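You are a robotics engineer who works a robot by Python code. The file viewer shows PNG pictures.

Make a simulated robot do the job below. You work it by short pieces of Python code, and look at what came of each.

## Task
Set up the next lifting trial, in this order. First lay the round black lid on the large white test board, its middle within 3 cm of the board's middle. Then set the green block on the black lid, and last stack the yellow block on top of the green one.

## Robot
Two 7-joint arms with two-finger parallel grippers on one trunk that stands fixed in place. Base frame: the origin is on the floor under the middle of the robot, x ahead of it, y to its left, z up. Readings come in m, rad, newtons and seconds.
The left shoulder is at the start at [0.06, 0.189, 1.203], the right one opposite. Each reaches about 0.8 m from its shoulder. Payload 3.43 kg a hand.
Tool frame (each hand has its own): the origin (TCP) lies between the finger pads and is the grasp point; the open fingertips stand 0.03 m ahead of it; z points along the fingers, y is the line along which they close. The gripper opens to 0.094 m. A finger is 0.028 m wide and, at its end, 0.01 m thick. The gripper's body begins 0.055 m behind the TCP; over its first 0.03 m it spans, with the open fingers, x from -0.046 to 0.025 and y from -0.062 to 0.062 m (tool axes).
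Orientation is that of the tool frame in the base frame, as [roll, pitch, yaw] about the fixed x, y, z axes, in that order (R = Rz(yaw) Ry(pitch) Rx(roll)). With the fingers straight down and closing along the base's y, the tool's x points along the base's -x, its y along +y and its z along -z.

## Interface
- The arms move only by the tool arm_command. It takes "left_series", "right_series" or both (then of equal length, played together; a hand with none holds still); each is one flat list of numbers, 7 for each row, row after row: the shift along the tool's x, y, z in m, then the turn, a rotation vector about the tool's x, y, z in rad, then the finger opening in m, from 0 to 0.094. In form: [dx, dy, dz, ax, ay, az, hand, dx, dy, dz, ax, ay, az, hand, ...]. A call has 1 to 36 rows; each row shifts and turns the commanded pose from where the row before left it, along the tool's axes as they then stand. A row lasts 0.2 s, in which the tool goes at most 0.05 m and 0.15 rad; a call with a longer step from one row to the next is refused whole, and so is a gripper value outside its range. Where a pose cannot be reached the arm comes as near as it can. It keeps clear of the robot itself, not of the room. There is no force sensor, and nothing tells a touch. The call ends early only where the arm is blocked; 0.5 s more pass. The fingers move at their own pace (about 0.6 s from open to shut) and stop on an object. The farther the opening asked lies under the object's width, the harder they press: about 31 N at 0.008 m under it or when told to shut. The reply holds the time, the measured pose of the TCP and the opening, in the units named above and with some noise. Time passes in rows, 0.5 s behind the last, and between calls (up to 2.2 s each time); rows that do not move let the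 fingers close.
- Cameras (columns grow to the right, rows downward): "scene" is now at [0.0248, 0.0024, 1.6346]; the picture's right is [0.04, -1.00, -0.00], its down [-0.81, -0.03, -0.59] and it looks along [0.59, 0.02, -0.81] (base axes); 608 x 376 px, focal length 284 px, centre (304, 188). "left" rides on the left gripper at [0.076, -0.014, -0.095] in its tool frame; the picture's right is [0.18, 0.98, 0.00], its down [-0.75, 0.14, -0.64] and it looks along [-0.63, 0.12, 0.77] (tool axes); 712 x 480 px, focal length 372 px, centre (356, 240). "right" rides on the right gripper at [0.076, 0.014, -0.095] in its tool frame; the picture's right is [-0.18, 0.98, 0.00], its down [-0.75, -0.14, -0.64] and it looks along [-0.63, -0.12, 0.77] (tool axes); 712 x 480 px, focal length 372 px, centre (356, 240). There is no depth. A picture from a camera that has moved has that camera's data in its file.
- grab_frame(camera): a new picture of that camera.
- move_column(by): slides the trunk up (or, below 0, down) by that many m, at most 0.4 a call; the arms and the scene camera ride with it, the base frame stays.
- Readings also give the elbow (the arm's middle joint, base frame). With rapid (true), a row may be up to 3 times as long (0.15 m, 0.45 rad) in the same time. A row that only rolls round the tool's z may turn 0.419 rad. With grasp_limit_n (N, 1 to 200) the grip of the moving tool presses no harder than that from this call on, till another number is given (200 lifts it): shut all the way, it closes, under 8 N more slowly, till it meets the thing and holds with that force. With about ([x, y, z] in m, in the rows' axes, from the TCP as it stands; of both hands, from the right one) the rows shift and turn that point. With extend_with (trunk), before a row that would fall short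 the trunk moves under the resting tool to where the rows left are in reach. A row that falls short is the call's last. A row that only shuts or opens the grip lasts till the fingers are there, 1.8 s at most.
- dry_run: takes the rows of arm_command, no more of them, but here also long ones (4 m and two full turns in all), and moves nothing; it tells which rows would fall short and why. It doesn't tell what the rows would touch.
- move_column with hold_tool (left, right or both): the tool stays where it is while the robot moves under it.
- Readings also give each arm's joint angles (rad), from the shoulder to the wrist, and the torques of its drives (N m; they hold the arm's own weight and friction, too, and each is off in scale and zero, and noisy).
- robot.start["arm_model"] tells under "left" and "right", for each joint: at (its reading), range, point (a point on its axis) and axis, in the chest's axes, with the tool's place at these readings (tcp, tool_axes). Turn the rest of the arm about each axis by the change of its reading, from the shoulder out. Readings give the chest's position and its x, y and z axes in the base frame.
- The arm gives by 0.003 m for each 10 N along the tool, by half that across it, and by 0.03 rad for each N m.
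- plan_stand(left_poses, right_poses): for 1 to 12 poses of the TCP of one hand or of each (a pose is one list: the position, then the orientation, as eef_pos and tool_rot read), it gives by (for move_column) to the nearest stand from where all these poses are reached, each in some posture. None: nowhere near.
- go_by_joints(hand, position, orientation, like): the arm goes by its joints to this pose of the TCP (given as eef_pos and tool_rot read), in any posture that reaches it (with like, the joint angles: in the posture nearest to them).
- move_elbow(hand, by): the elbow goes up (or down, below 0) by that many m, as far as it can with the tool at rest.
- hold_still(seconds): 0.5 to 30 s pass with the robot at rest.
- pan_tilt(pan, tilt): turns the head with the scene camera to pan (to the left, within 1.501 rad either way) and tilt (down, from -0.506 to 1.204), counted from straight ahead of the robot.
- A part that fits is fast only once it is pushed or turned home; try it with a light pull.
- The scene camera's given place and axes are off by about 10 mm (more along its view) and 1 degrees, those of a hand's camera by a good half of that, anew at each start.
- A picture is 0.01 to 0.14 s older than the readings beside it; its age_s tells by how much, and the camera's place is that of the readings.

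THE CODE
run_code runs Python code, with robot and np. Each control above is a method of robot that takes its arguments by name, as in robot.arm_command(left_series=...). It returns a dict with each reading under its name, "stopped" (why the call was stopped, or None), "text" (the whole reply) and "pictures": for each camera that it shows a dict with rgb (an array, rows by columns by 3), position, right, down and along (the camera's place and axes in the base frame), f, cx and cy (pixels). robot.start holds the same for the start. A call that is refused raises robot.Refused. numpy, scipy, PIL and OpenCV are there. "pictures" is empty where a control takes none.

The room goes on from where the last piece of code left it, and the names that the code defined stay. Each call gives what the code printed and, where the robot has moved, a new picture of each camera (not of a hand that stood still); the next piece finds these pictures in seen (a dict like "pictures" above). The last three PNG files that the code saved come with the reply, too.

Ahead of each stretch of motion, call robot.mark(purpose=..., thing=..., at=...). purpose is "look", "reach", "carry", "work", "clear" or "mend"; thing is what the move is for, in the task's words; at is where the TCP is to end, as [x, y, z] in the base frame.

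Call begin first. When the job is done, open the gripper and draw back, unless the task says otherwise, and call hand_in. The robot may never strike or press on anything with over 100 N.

Request:
begin()

```text
The code runs in /workdir/runs/start0.
clock: 0.0
left_eef_pos: [0.3982, 0.2605, 0.9569]
left_tool_rot: [3.141, -0.002, -3.141]
left_gripper_width: 0.0941
left_joint angles: [0.211, 0.466, 0.501, 1.834, 0.002, 0.339, -0.211]
left_joint torques: [-0.19, -11.7, -7.06, -2.4, -0.05, 0.09, 0.02]
left_elbow: [0.2787, 0.235, 1.4057]
right_eef_pos: [0.3537, -0.3937, 1.0006]
right_tool_rot: [-3.141, 0.0, 3.141]
right_gripper_width: 0.094
right_joint angles: [0.611, 0.333, 0.546, 1.761, 0.0, 0.501, -0.613]
right_joint torques: [1.44, -10.44, -7.57, -3.15, 0.12, -0.04, 0.09]
right_elbow: [0.2204, -0.3009, 1.4296]
trunk travel left (down, up): [-0.775, 0.215]
chest position: [0.0017, 0.0002, 1.2036]
chest axes: [[1.0, 0.0, -0.0015], [0.0, 1.0, 0.0004], [0.0015, -0.0004, 1.0]]
head pan, tilt: [0.037, 0.935]
at 0 s; pictures: scene, right, left
```

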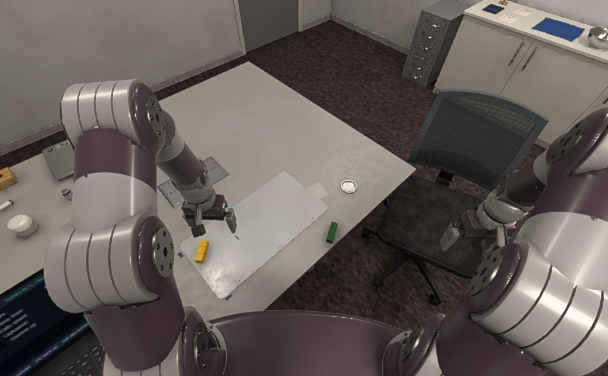

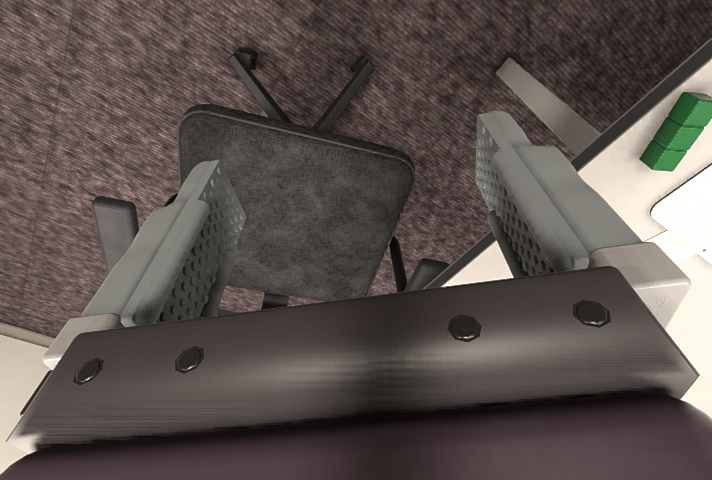

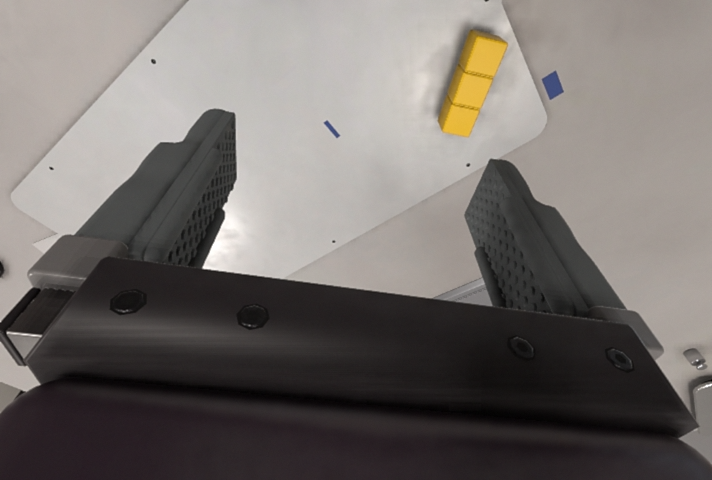

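```python
from PIL import Image
import json
print(robot.start.keys())
P=robot.start['pictures']
for k,p in P.items():
    print(k,{a:(b if a!='rgb' else b.shape) for a,b in p.items()})
def save(p,name,box=None,s=3):
    im=Image.fromarray(np.asarray(p['rgb']).astype(np.uint8))
    if box: im=im.crop(box)
    im=im.resize((int(im.width*s),int(im.height*s)),Image.LANCZOS)
    im.save(name)
save(P['scene'],'a.png',None,2.5)
save(P['scene'],'b.png',(150,130,430,330),5)
save(P['scene'],'c.png',(0,120,160,300),6)
print(robot.start['arm_model'])
```

```text
dict_keys(['stopped', 'text', 'clock', 'left_eef_pos', 'left_tool_rot', 'left_gripper_width', 'left_joint angles', 'left_joint torques', 'left_elbow', 'right_eef_pos', 'right_tool_rot', 'right_gripper_width', 'right_joint angles', 'right_joint torques', 'right_elbow', 'trunk travel left (down, up)', 'chest position', 'chest axes', 'head pan, tilt', 'pictures', 'arm_model'])
scene {'position': array([0.0248, 0.0024, 1.6346]), 'right': array([ 3.690e-02, -9.993e-01, -4.000e-04]), 'down': array([-0.8054, -0.0295, -0.592 ]), 'along': array([ 0.5916,  0.0222, -0.8059]), 'f': 284.3, 'cx': 304.0, 'cy': 188.0, 'age_s': 0.095, 'rgb': (376, 608, 3)}
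right {'position': array([ 0.2763, -0.3788,  1.0961]), 'right': array([1.852e-01, 9.827e-01, 1.000e-04]), 'down': array([ 0.7537, -0.1421,  0.6416]), 'along': array([ 0.6305, -0.1187, -0.767 ]), 'f': 372.4, 'cx': 356.0, 'cy': 240.0, 'age_s': 0.078, 'rgb': (480, 712, 3)}
left {'position': array([0.3208, 0.2451, 1.0528]), 'right': array([-1.834e-01,  9.830e-01, -5.000e-04]), 'down': array([0.7548, 0.1411, 0.6405]), 'along': array([ 0.6298,  0.1172, -0.768 ]), 'f': 372.4, 'cx': 356.0, 'cy': 240.0, 'age_s': 0.077, 'rgb': (480, 712, 3)}
{'left': {'at': [0.21066, 0.46635, 0.50073, 1.83521, 0.00122, 0.33894, -0.21188], 'range': [[-2.25147, 2.25147], [-0.31416, 2.70526], [-0.45379, 1.65806], [0.03491, 2.56563], [-2.86234, 2.86234], [-2.00713, 0.95993], [-3.00197, 3.00197]], 'point': [[0.0584, 0.1892, -0.0996], [0.0582, 0.1893, 0.0004], [0.1278, 0.2043, 0.1423], [0.2748, 0.2357, 0.2041], [0.335, 0.2486, 0.1341], [0.3952, 0.2613, -0.0392], [0.3953, 0.2613, -0.1092]], 'axis': [[-0.0015, 0.0004, 1.0], [-0.2091, 0.9779, -0.0007], [-0.2091, 0.9779, -0.0007], [-0.2091, 0.9779, -0.0007], [-0.327, -0.0693, 0.9425], [-0.2102, 0.9776, -0.0011], [-0.0021, 0.0007, 1.0]], 'slides': [False, False, False, False, False, False, False], 'tcp': [0.3956, 0.2612, -0.2442], 'tool_axes': [[-1.0, 0.0001, -0.0021], [0.0001, 1.0, -0.0007], [0.0021, -0.0007, -1.0]]}, 'right': {'at': [0.61156, 0.33371, 0.54559, 1.76069, 0.00035, 0.50108, -0.61209], 'range': [[-2.25147, 2.25147], [-0.31416, 2.70526], [-0.45379, 1.65806], [0.03491, 2.56563], [-2.86234, 2.86234], [-2.00713, 0.95993], [-3.00197, 3.00197]], 'point': [[0.0584, -0.1884, -0.0994], [0.0582, -0.1884, 0.0006], [0.1006, -0.2182, 0.1506], [0.2187, -0.3011, 0.2254], [0.2777, -0.3424, 0.1663], [0.3504, -0.3933, 0.0051], [0.3505, -0.3933, -0.0649]], 'axis':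 [[0.0015, -0.0004, -1.0], [0.5741, 0.8188, 0.0005], [0.5741, 0.8188, 0.0005], [0.5741, 0.8188, 0.0005], [0.395, -0.2764, -0.8761], [0.5744, 0.8185, 0.0007], [0.002, -0.0005, -1.0]], 'slides': [False, False, False, False, False, False, False], 'tcp': [0.3508, -0.3934, -0.1999], 'tool_axes': [[-1.0, -0.0001, -0.002], [-0.0001, 1.0, -0.0005], [0.002, -0.0005, -1.0]]}}
at 0 s; pictures: a.png, b.png, c.png
```

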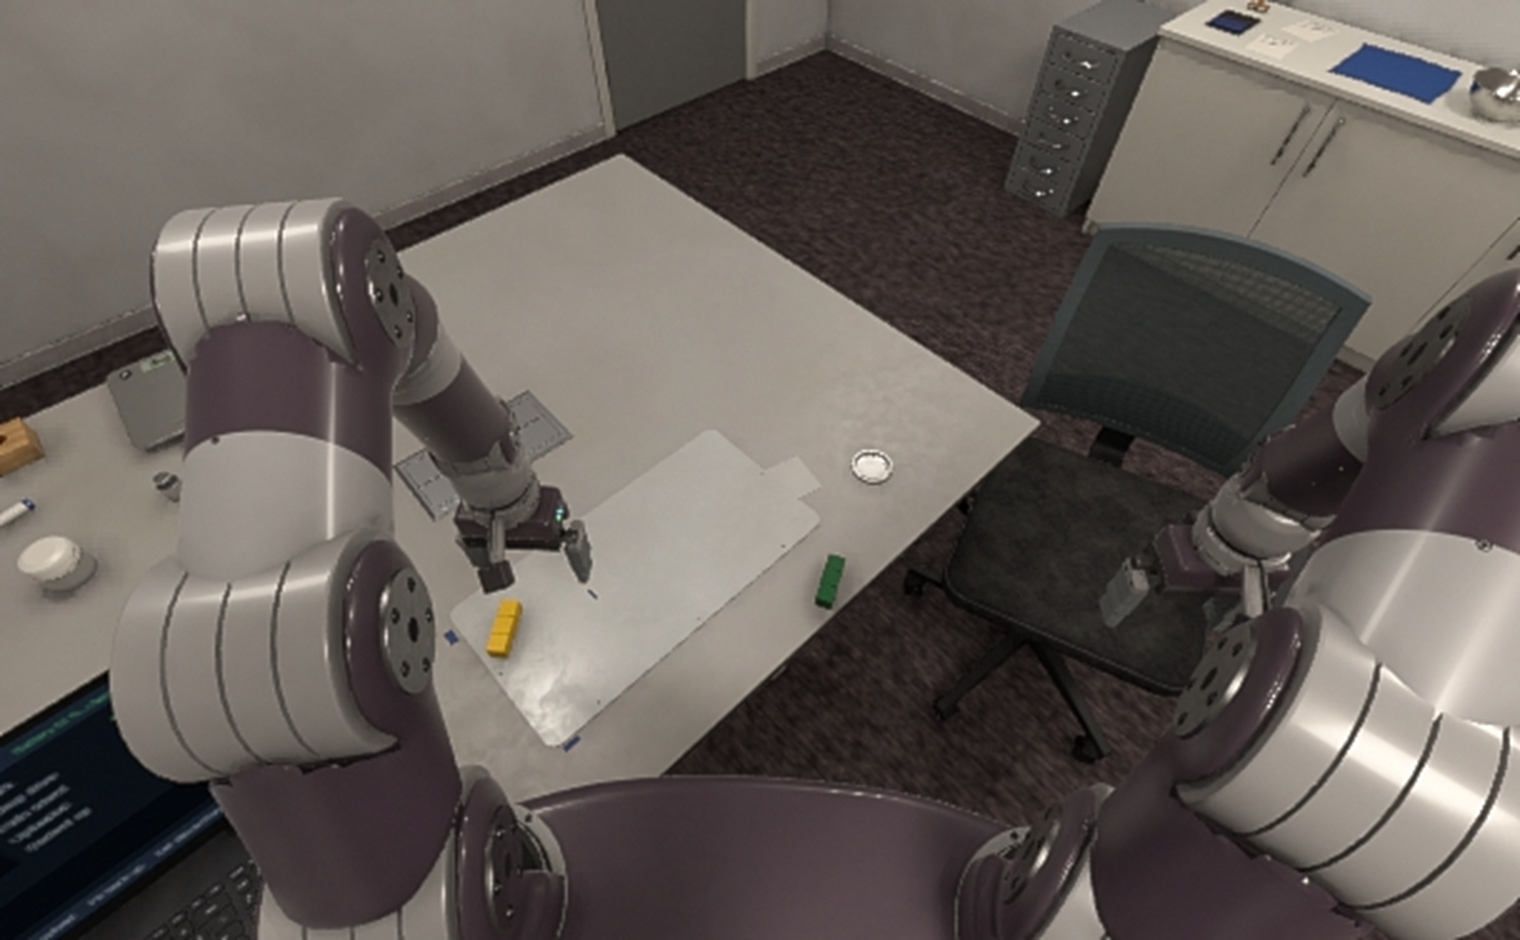

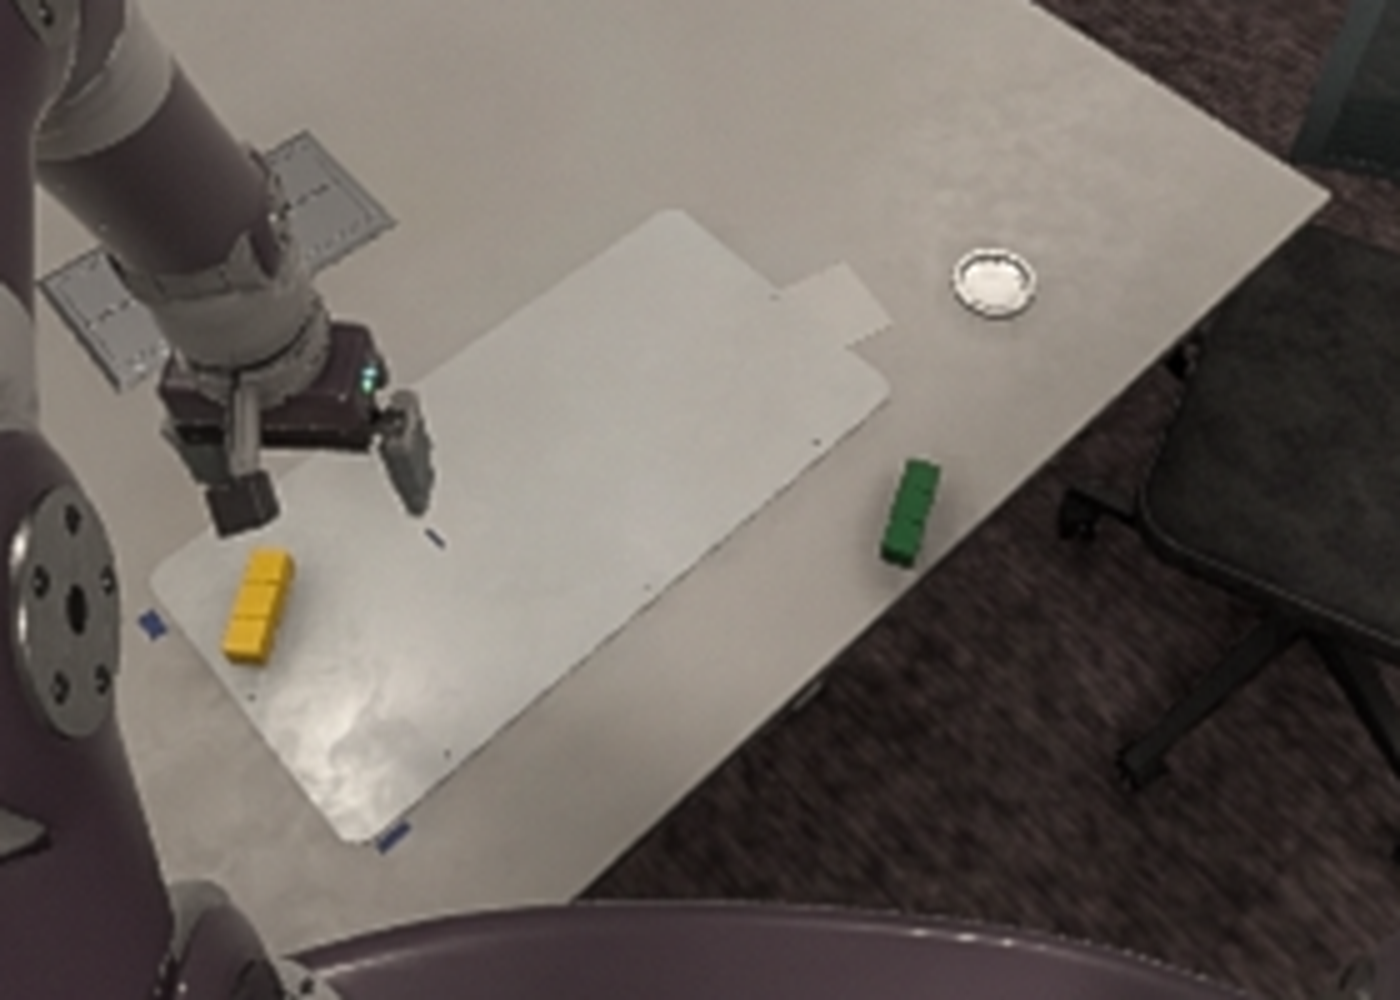

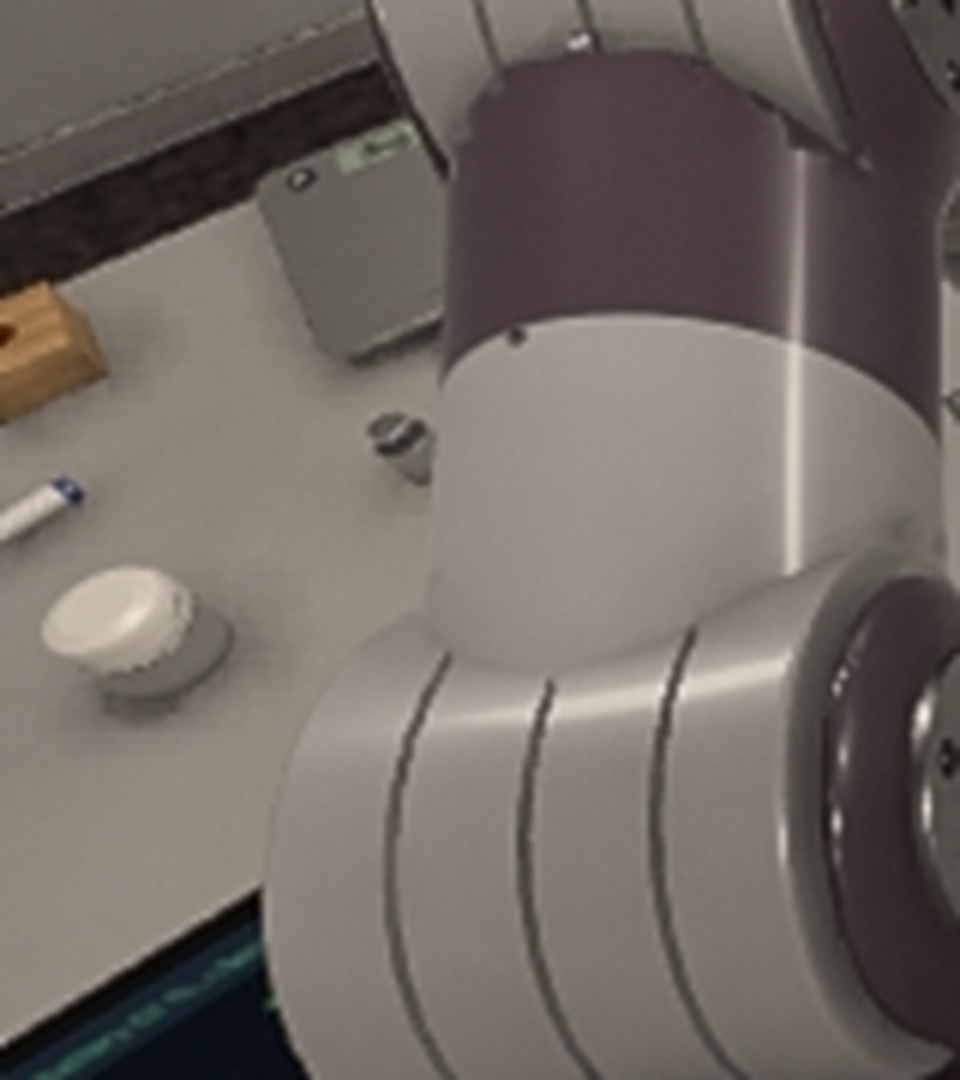

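```python
def ray(p,u,v):
    d=np.array(p['along'])+np.array(p['right'])*(u-p['cx'])/p['f']+np.array(p['down'])*(v-p['cy'])/p['f']
    return np.array(p['position']),d/np.linalg.norm(d)
def onz(p,u,v,z):
    o,d=ray(p,u,v); return o+d*(z-o[2])/d[2]
def tri(*obs):
    A=np.zeros((3,3));b=np.zeros(3)
    for p,u,v in obs:
        o,d=ray(p,u,v);M=np.eye(3)-np.outer(d,d);A+=M;b+=M@o
    x=np.linalg.solve(A,b)
    return x,[np.linalg.norm(np.cross(x-ray(p,u,v)[0],ray(p,u,v)[1])) for p,u,v in obs]
def proj(p,X):
    d=np.array(X)-p['position'];z=d@p['along']
    return np.array([p['cx']+p['f']*(d@p['right'])/z,p['cy']+p['f']*(d@p['down'])/z])
np.set_printoptions(precision=4,suppress=True)
S,L,Rr=P['scene'],P['left'],P['right']
print(tri((S,150+435/5,130+538/5),(L,332,129)))
print(tri((S,150+152/5,130+624/5),(L,553,85)))
print(tri((S,150+258/5,130+600/5),(L,474,85)))
print(tri((S,150+912/5,130+512/5),(Rr,678,130)))
import cv2
def ortho(p,z,x0,x1,y0,y1,res=0.001):
    xs=np.arange(x1,x0,-res);ys=np.arange(y1,y0,-res)
    X,Y=np.meshgrid(xs,ys,indexing='ij')
    D=np.stack([X,Y,np.full_like(X,z)],-1)-p['position']
    zz=D@p['along']
    u=p['cx']+p['f']*(D@p['right'])/zz;v=p['cy']+p['f']*(D@p['down'])/zz
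    u[zz<0.01]=-100
    return cv2.remap(np.asarray(p['rgb']).astype(np.uint8),(u-0.5).astype(np.float32),(v-0.5).astype(np.float32),cv2.INTER_CUBIC)
save(L,'a.png',None,2)
save(Rr,'b.png',(500,0,712,300),4)
```

```text
(array([0.4544, 0.2486, 0.7487]), [np.float64(0.0013721415224808003), np.float64(0.0013721415224805967)])
(array([0.3887, 0.4245, 0.7394]), [np.float64(0.003883134636922475), np.float64(0.0038831346369224582)])
(array([0.3824, 0.3349, 0.8046]), [np.float64(0.001019757986540803), np.float64(0.001019757986540766)])
(array([ 0.497 , -0.0804,  0.7275]), [np.float64(0.0015987476907491634), np.float64(0.001598747690749086)])
at 0 s; pictures: a.png, b.png
```

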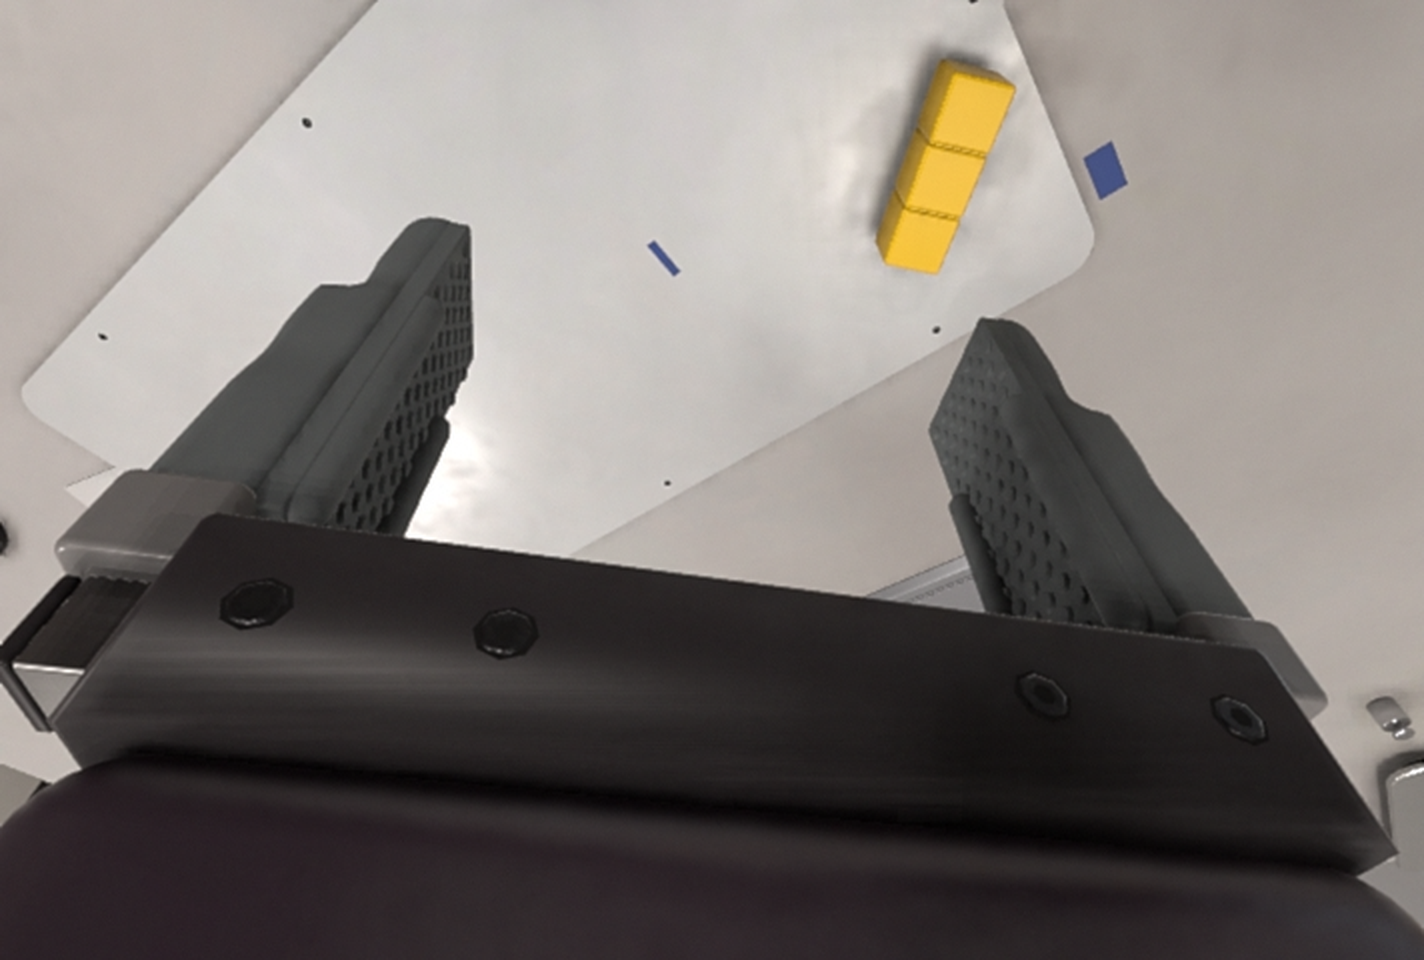

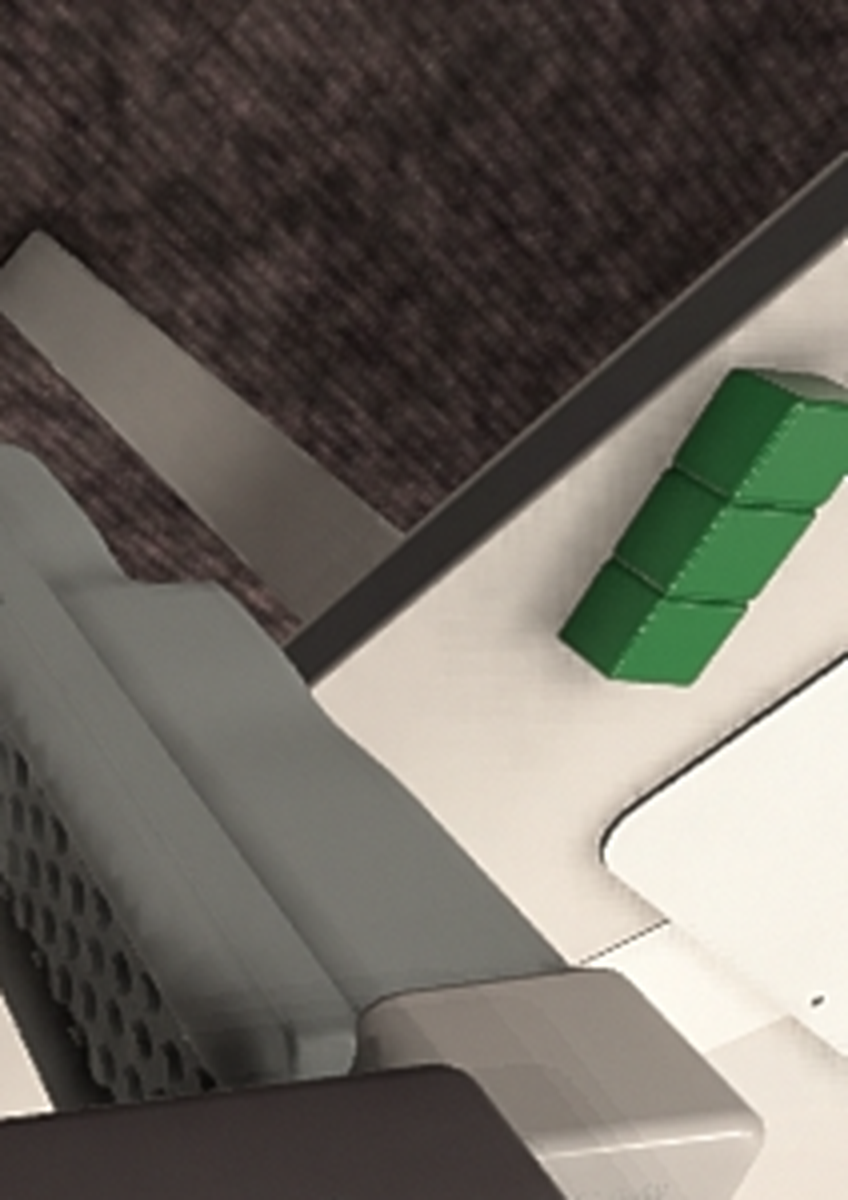

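```python
for z in (0.72,0.74,0.76):
    X=onz(S,348.8,186.6,z);print(X,proj(L,X),proj(Rr,X))
save(L,'a.png',(0,200,100,330),8)
save(S,'b.png',(325,165,375,210),20)
a=ortho(S,0.74,0.1,1.1,-0.4,0.9,0.001);Image.fromarray(a).save('c.png')
```

```text
[ 0.7097 -0.1515  0.72  ] [-22.111  260.0436] [567.4269 276.952 ]
[ 0.6947 -0.1481  0.74  ] [-38.3431 262.8979] [578.2666 279.5566]
[ 0.6798 -0.1448  0.76  ] [-56.5297 266.0958] [590.2334 282.4321]
at 0 s; pictures: a.png, b.png, c.png
```

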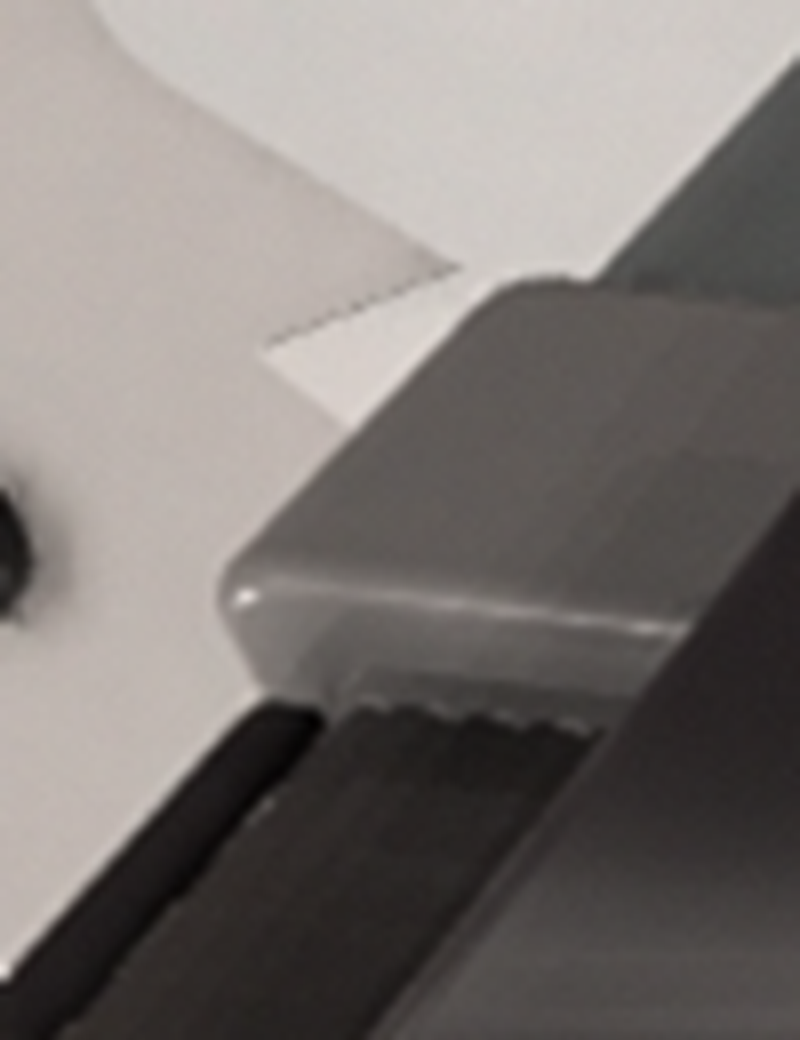

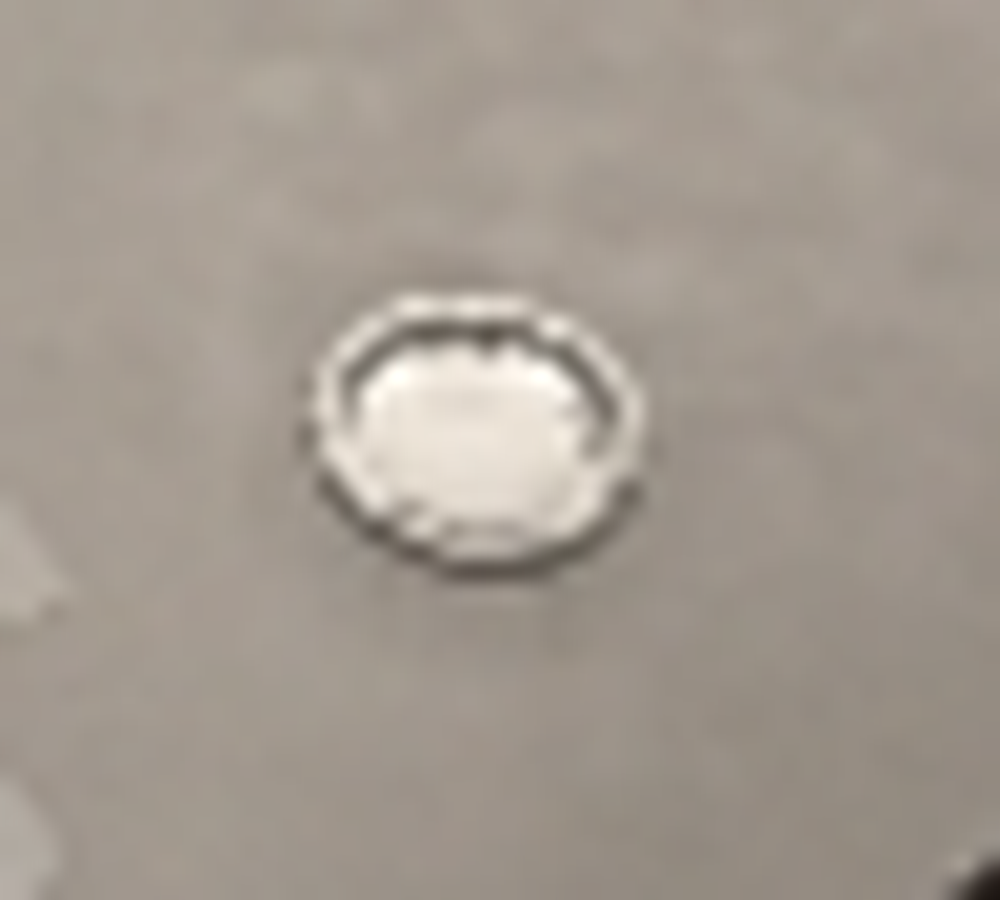

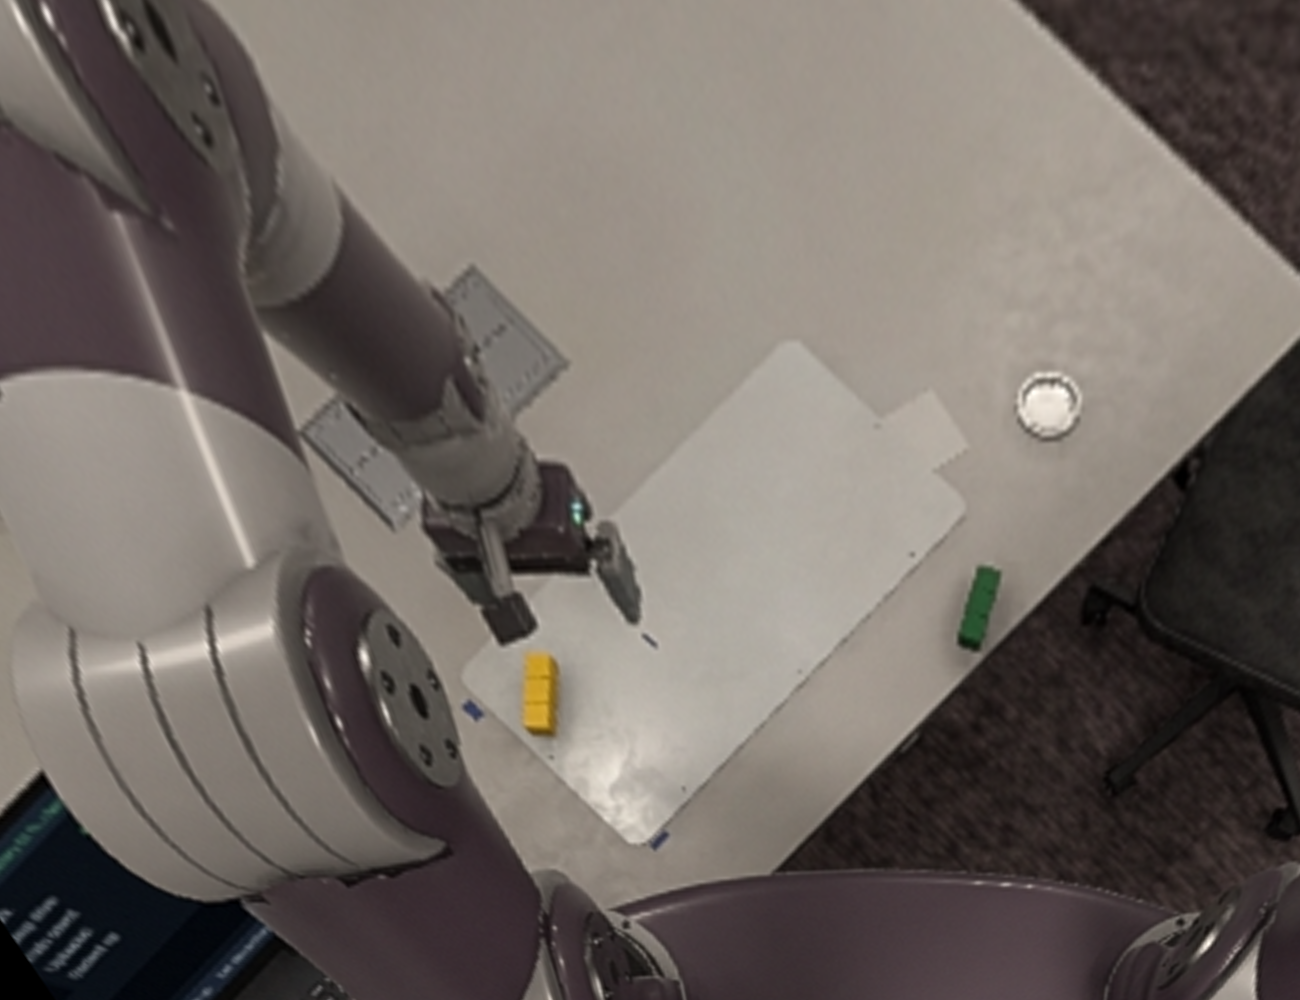

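```python
from scipy.spatial.transform import Rotation as Rot, Slerp
def Rtool(yaw,tilt):
    # yaw: azimuth of the hand's forward direction (deg); tilt: fingers lean forward (deg)
    R0=np.diag([-1.,1.,-1.])
    return Rot.from_euler('z',yaw,degrees=True).as_matrix()@Rot.from_euler('y',-tilt,degrees=True).as_matrix()@R0
def rpy(R): return Rot.from_matrix(R).as_euler('xyz')
def Rm(e): return Rot.from_euler('xyz',e).as_matrix()
print(Rtool(0,25)[:,2])
def pose(p,yaw,tilt): return list(map(float,list(p)+list(rpy(Rtool(yaw,tilt)))))
for t in (15,20,25,30,35):
    r=robot.plan_stand(right_poses=[pose([0.69,-0.148,0.765],4,t),pose([0.68,-0.148,0.86],4,t),pose([0.5,0.185,0.77],40,t),pose([0.5,0.185,0.85],40,t),pose([0.49,-0.078,0.77],-14,t)],left_poses=[pose([0.4,0.36,0.77],0,0),pose([0.5,0.185,0.81],40,0),pose([0.4,0.36,0.95],0,0)])
    print(t,r['text'])
```

```text
[ 0.4226  0.     -0.9063]
15 by: None
20 by: -0.2
25 by: -0.2
30 by: -0.2
35 by: -0.2
at 0 s; pictures: scene
```

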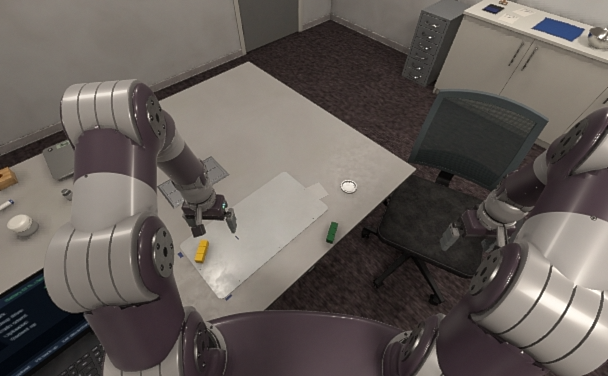

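```python
def grab(cam,n=6):
    acc=None;ps=[]
    for i in range(n):
        r=robot.grab_frame(camera=cam);p=r['pictures'][cam];ps.append(p)
    q=dict(ps[-1]);q['rgb']=np.mean([np.asarray(p['rgb'],float) for p in ps],0)
    for k in ('position','right','down','along'):
        q[k]=np.mean([p[k] for p in ps],0)
    return q
S0=grab('scene');L0=grab('left');R0=grab('right')
for q in (S0,L0,R0): print(q['position'],q['along'])
def saveo(p,name,z,x0,x1,y0,y1,res=0.0005,gain=None):
    a=ortho(p,z,x0,x1,y0,y1,res).copy()
    if gain: a=np.clip((a.astype(float)-gain[0])*255/(gain[1]-gain[0]),0,255).astype(np.uint8)
    for x in np.arange(np.ceil(x0/0.05)*0.05,x1,0.05):
        r_=int(round((x1-x)/res));cv2.line(a,(0,r_),(12,r_),(255,0,0),1);cv2.putText(a,'%.2f'%x,(14,r_+4),0,0.4,(255,0,0))
    for y in np.arange(np.ceil(y0/0.05)*0.05,y1,0.05):
        c_=int(round((y1-y)/res));cv2.line(a,(c_,0),(c_,12),(255,0,0),1);cv2.putText(a,'%.2f'%y,(c_-14,24),0,0.4,(255,0,0))
    Image.fromarray(a).save(name)
saveo(S0,'a.png',0.74,0.2,0.8,-0.22,0.48,gain=(90,210))
saveo(L0,'b.png',0.74,0.2,0.8,-0.22,0.48)
saveo(R0,'c.png',0.74,0.2,0.8,-0.22,0.48)
```

```text
[0.0248 0.0024 1.6346] [ 0.5916  0.0222 -0.8059]
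[0.3208 0.2451 1.0528] [ 0.6298  0.1172 -0.768 ]
[ 0.2763 -0.3788  1.0961] [ 0.6305 -0.1187 -0.767 ]
at 0 s; pictures: a.png, b.png, c.png
```

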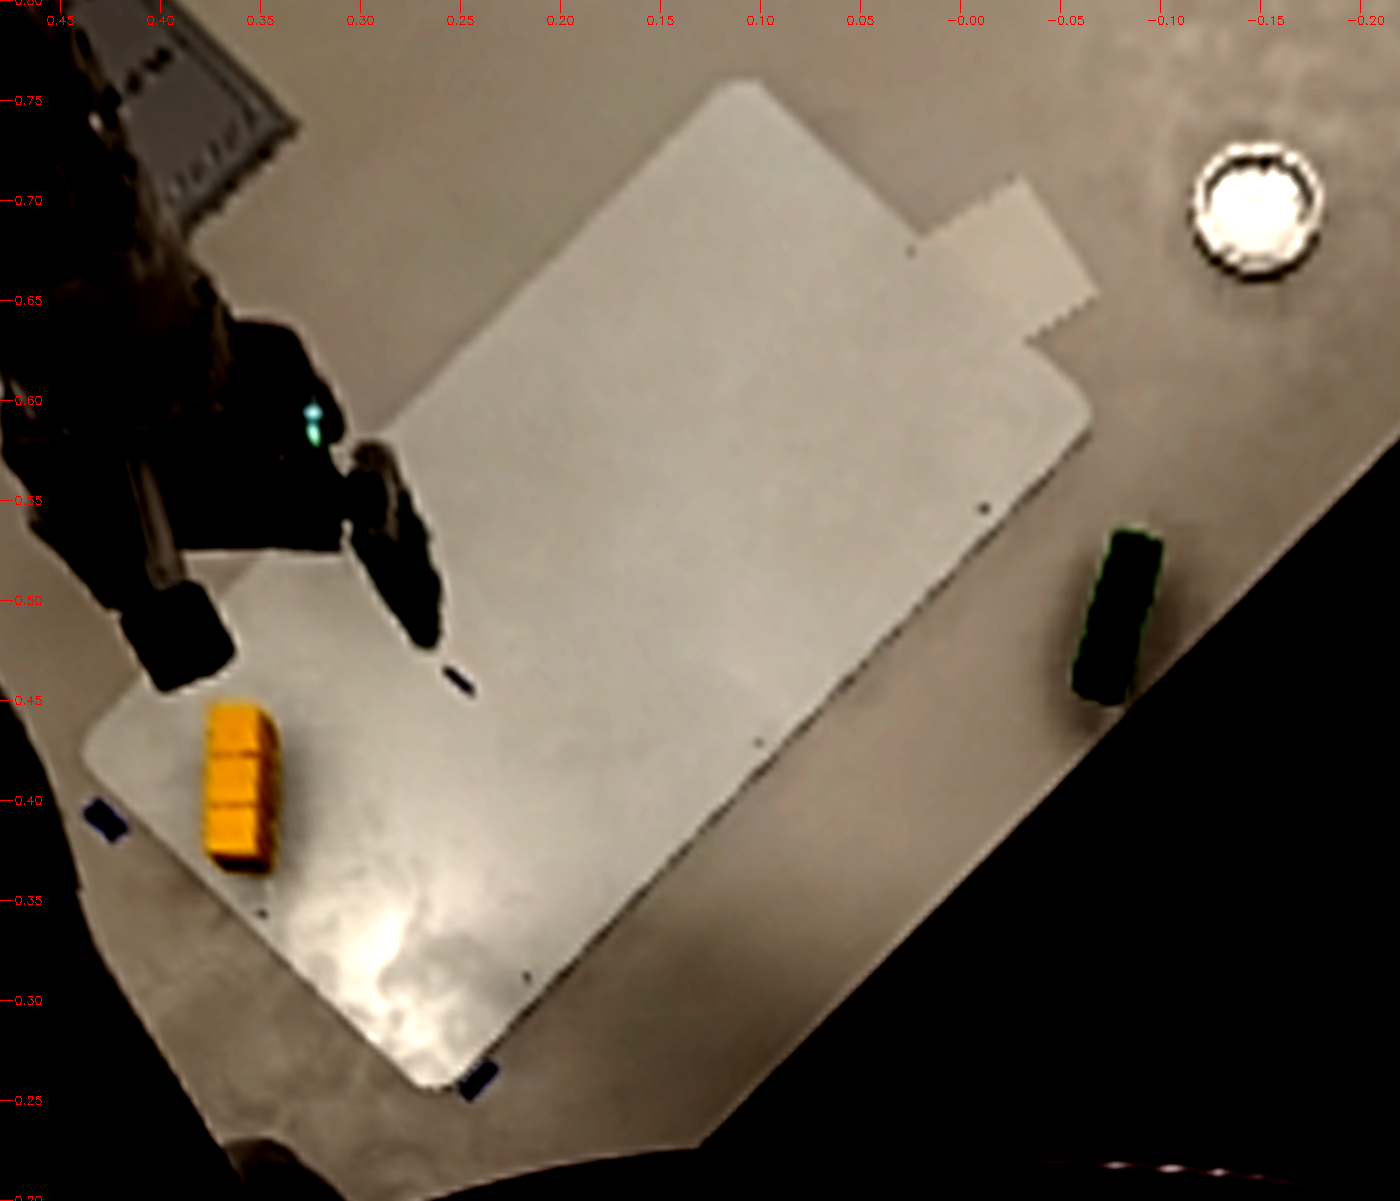

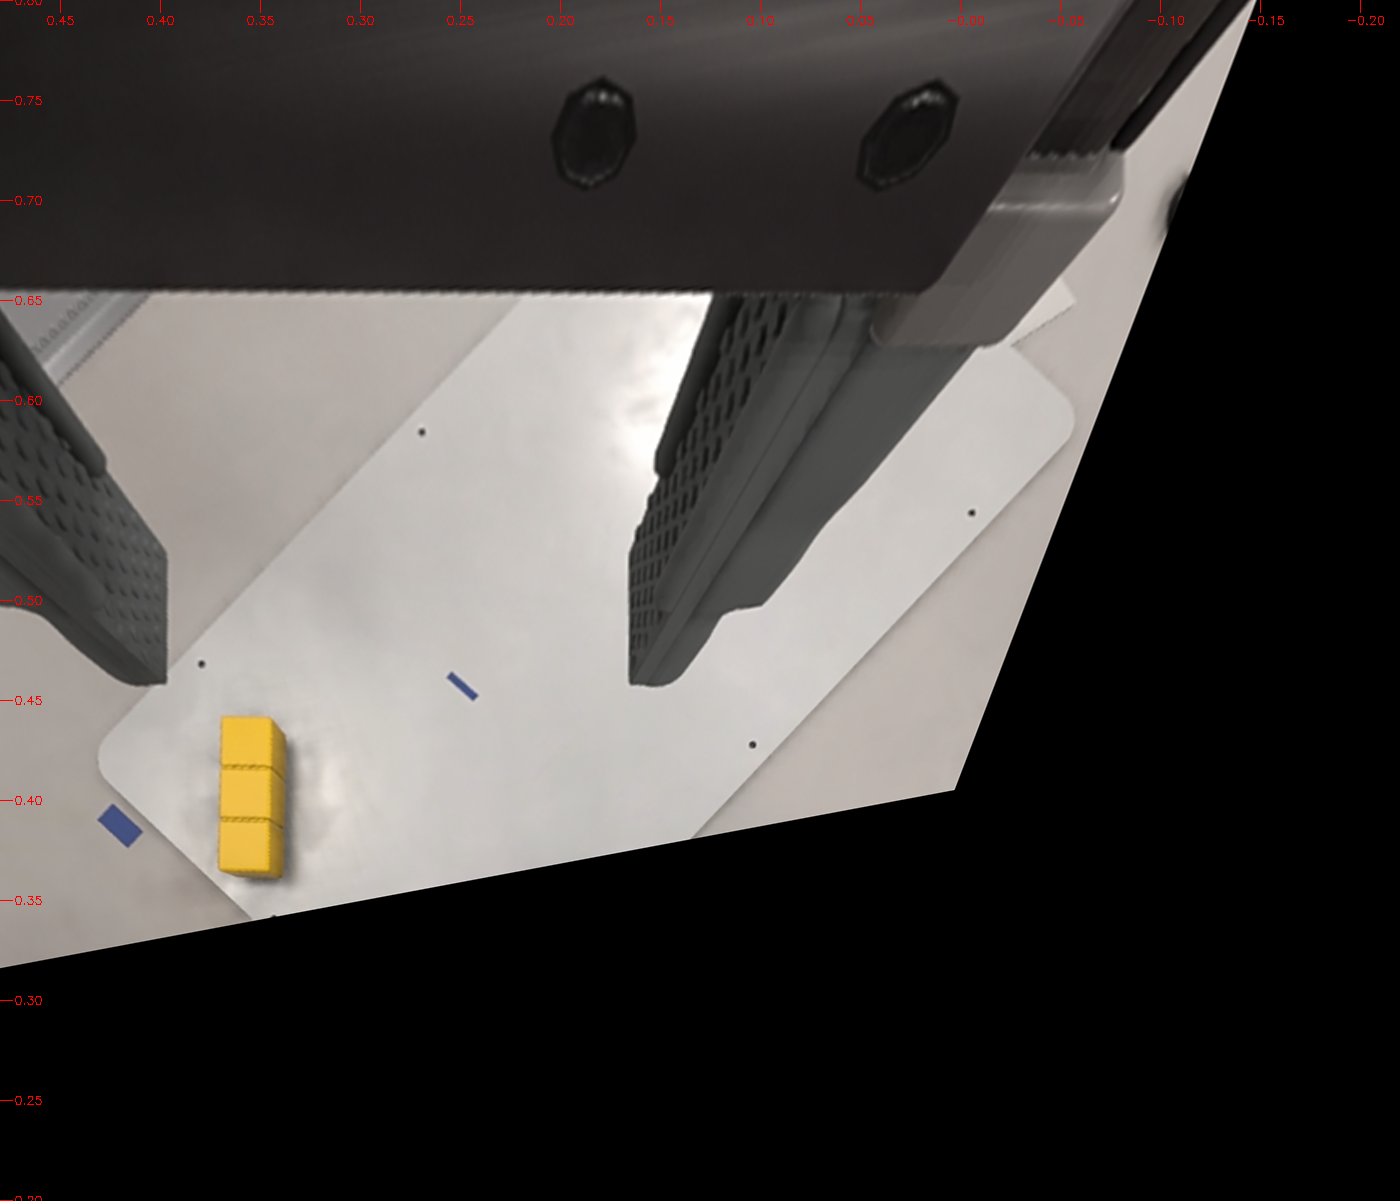

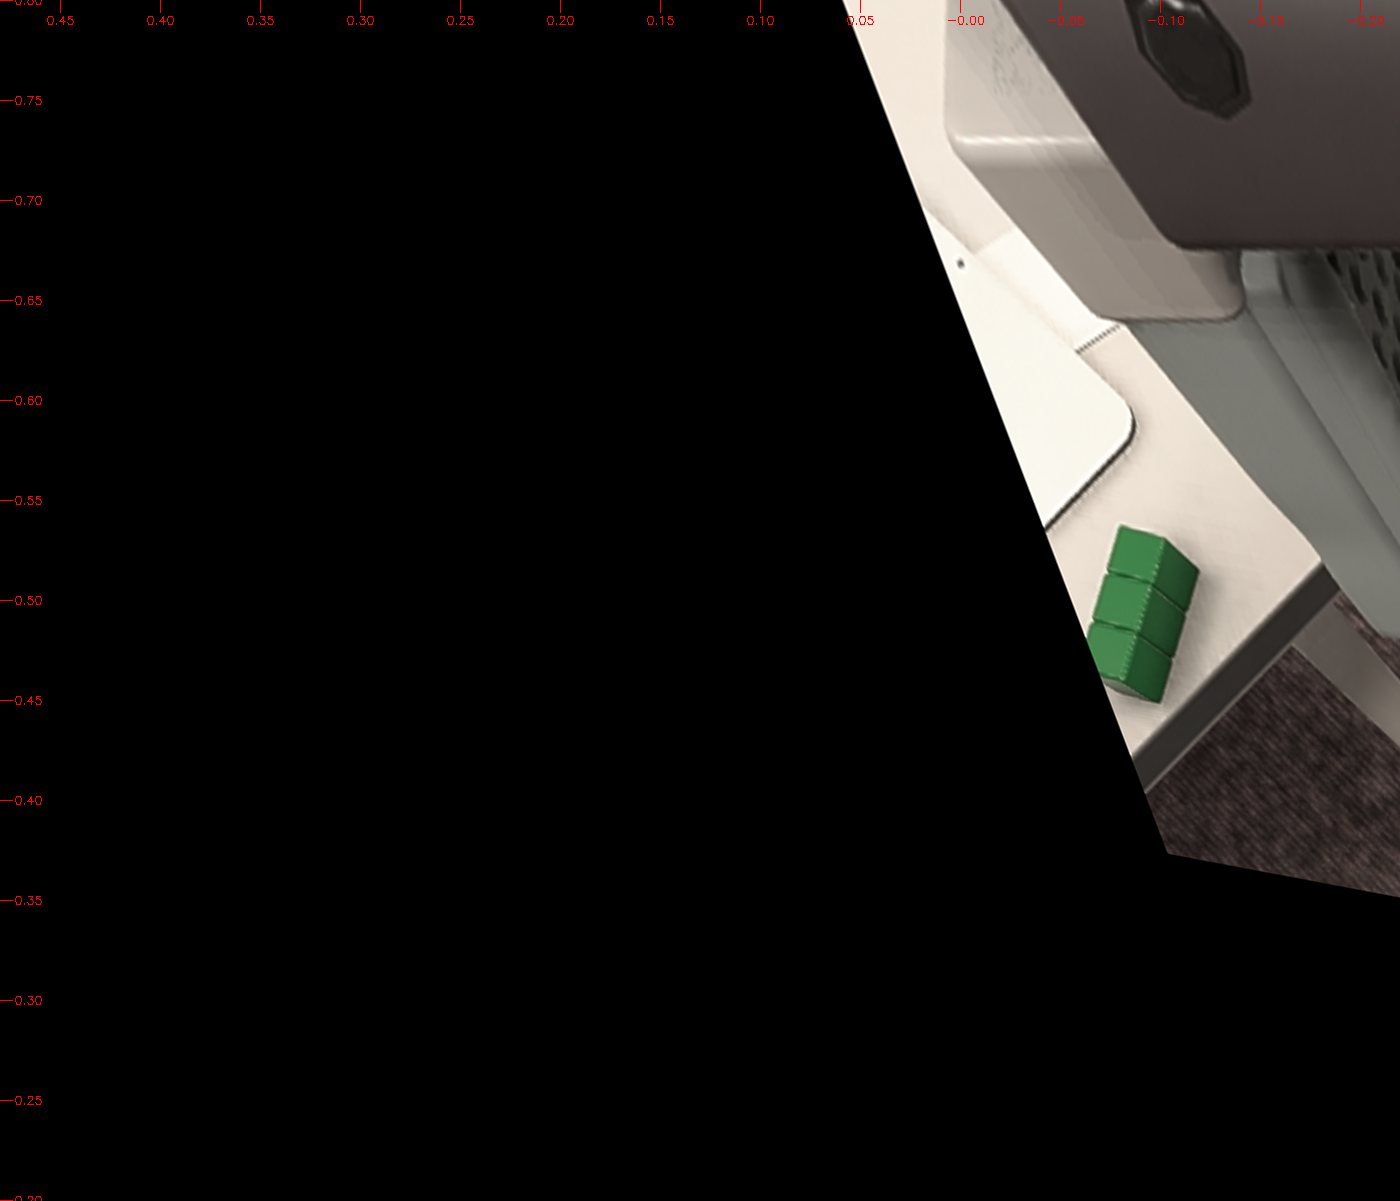

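```python
views=[]
def state():
    r=robot.grab_frame(camera='scene');return r
r=state();print(r.keys())
ST={k:v for k,v in robot.start.items()}
def upd(r):
    for k,v in r.items():
        if k!='pictures': ST[k]=v
def cur(h): return np.array(ST[h+'_eef_pos']),Rm(ST[h+'_tool_rot']),ST[h+'_gripper_width']
def snap(cam,tag,n=4):
    q=grab(cam,n);q['cam']=cam;q['tag']=tag
    if cam!='scene': q['tp'],q['tR'],q['w']=cur(cam)
    V[tag]=q;return q
V={}
for q,cam,tag in((S0,'scene','S0'),(L0,'left','L0'),(R0,'right','R0')):
    q['cam']=cam;q['tag']=tag
    if cam!='scene': q['tp'],q['tR'],q['w']=cur(cam)
    V[tag]=q
robot.mark(purpose='reach',thing='round black lid',at=[0.70,-0.152,0.755])
r=robot.move_column(by=-0.15);upd(r);print(r['text'])
```

```text
dict_keys(['stopped', 'text', 'taken', 'pictures'])
clock: 2.4
left_eef_pos: [0.3986, 0.2614, 0.8069]
left_tool_rot: [3.141, -0.002, -3.141]
left_gripper_width: 0.0941
left_joint angles: [0.211, 0.464, 0.506, 1.829, 0.0, 0.34, -0.211]
left_joint torques: [-0.71, -11.49, -6.93, -2.78, -0.13, 0.08, 0.02]
left_elbow: [0.2746, 0.2334, 1.2562]
right_eef_pos: [0.3531, -0.3947, 0.8516]
right_tool_rot: [-3.141, 0.0, 3.141]
right_gripper_width: 0.094
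right_joint angles: [0.613, 0.333, 0.548, 1.758, 0.0, 0.501, -0.613]
right_joint torques: [1.22, -10.05, -7.37, -3.44, 0.07, -0.1, 0.12]
right_elbow: [0.2212, -0.3029, 1.2753]
trunk travel left (down, up): [-0.625, 0.365]
chest position: [0.0018, -0.0002, 1.053]
chest axes: [[1.0, 0.0, -0.0014], [0.0, 1.0, 0.0003], [0.0014, -0.0003, 1.0]]
head pan, tilt: [0.037, 0.935]
at 2 s; pictures: scene, right, left
```

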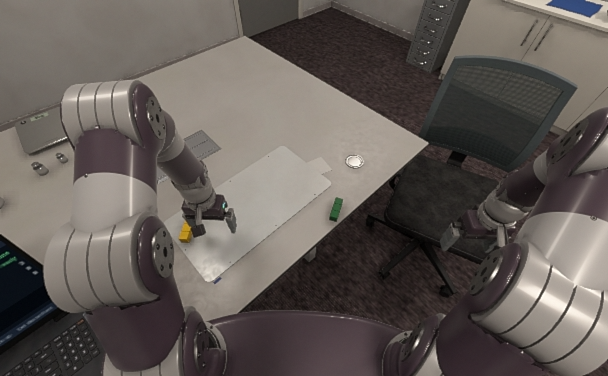

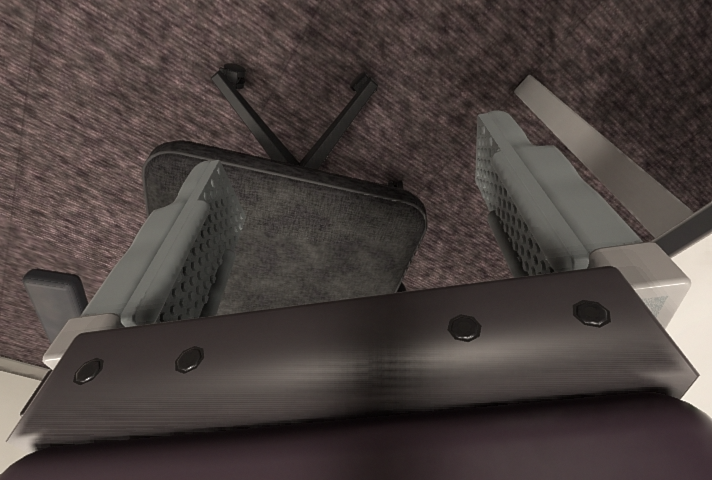

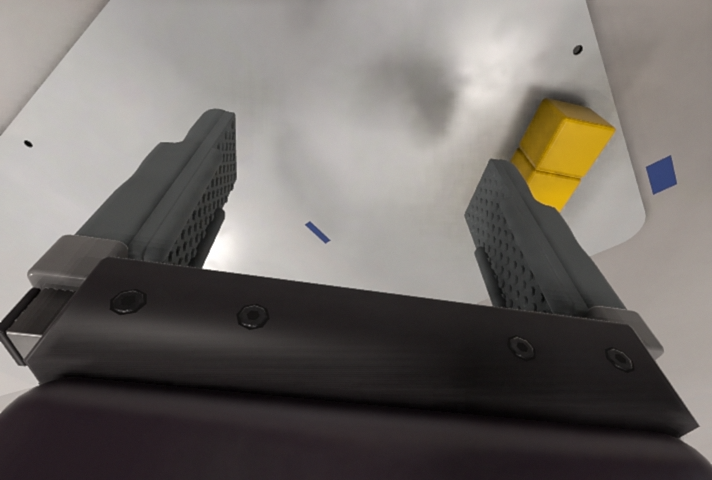

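```python
S1=snap('scene','S1');L1=snap('left','L1');R1=snap('right','R1')
def blob(p,u,v,r=6,dark=True):
    im=np.asarray(p['rgb'],float)
    u0,v0=int(round(u)),int(round(v))
    a=im[max(v0-r,0):v0+r+1,max(u0-r,0):u0+r+1,0]
    bg=np.median(np.r_[a[0],a[-1],a[:,0],a[:,-1]])
    w=np.clip(bg-a,0,None);w[w<0.25*w.max()]=0
    yy,xx=np.mgrid[:a.shape[0],:a.shape[1]]
    return (w*xx).sum()/w.sum()+max(u0-r,0)+0.5,(w*yy).sum()/w.sum()+max(v0-r,0)+0.5
obs={}
def add(n,tag,u,v,r=None):
    if r: u,v=blob(V[tag],u,v,r)
    obs.setdefault(n,{})[tag]=(u,v)
add('tape1','L0',332,129,14);add('tape1','L1',317,232,18)
add('tape2','L0',553,85,18);add('tape2','L1',662,174,24)
add('hA','L0',153,61,6);add('hA','L1',28,143,8)
add('hB','L0',51,168,5);add('hC','L0',333,241,5);add('hD','L0',468,165,5);add('hE','L1',577,49,8)
for n,o in obs.items():
    if len(o)>1: print(n,o,tri(*[(V[t],*uv) for t,uv in o.items()]))
saveo(S1,'a.png',0.724,0.2,0.8,-0.22,0.48,gain=(60,210))
saveo(L1,'b.png',0.724,0.2,0.8,-0.22,0.48)
save(S1,'c.png',(330,140,380,185),20)
```

```text
tape1 {'L0': (np.float64(331.9518808753626), np.float64(129.21669172475586)), 'L1': (np.float64(317.6590846670495), np.float64(232.40855409353074))} (array([0.4594, 0.2493, 0.7343]), [np.float64(0.0003254868173128512), np.float64(0.00032548681731287227)])
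tape2 {'L0': (np.float64(552.5171474791049), np.float64(85.50560798058775)), 'L1': (np.float64(661.7473749259639), np.float64(175.09646954503282))} (array([0.3904, 0.4257, 0.7288]), [np.float64(0.0007507461176775002), np.float64(0.0007507461176774215)])
hA {'L0': (np.float64(153.46908171261666), np.float64(61.51930611954121)), 'L1': (np.float64(28.264428645604504), np.float64(143.82603746455246))} (array([0.4323, 0.1   , 0.7297]), [np.float64(0.0011762045795864567), np.float64(0.0011762045795865722)])
at 2 s; pictures: a.png, b.png, c.png
```

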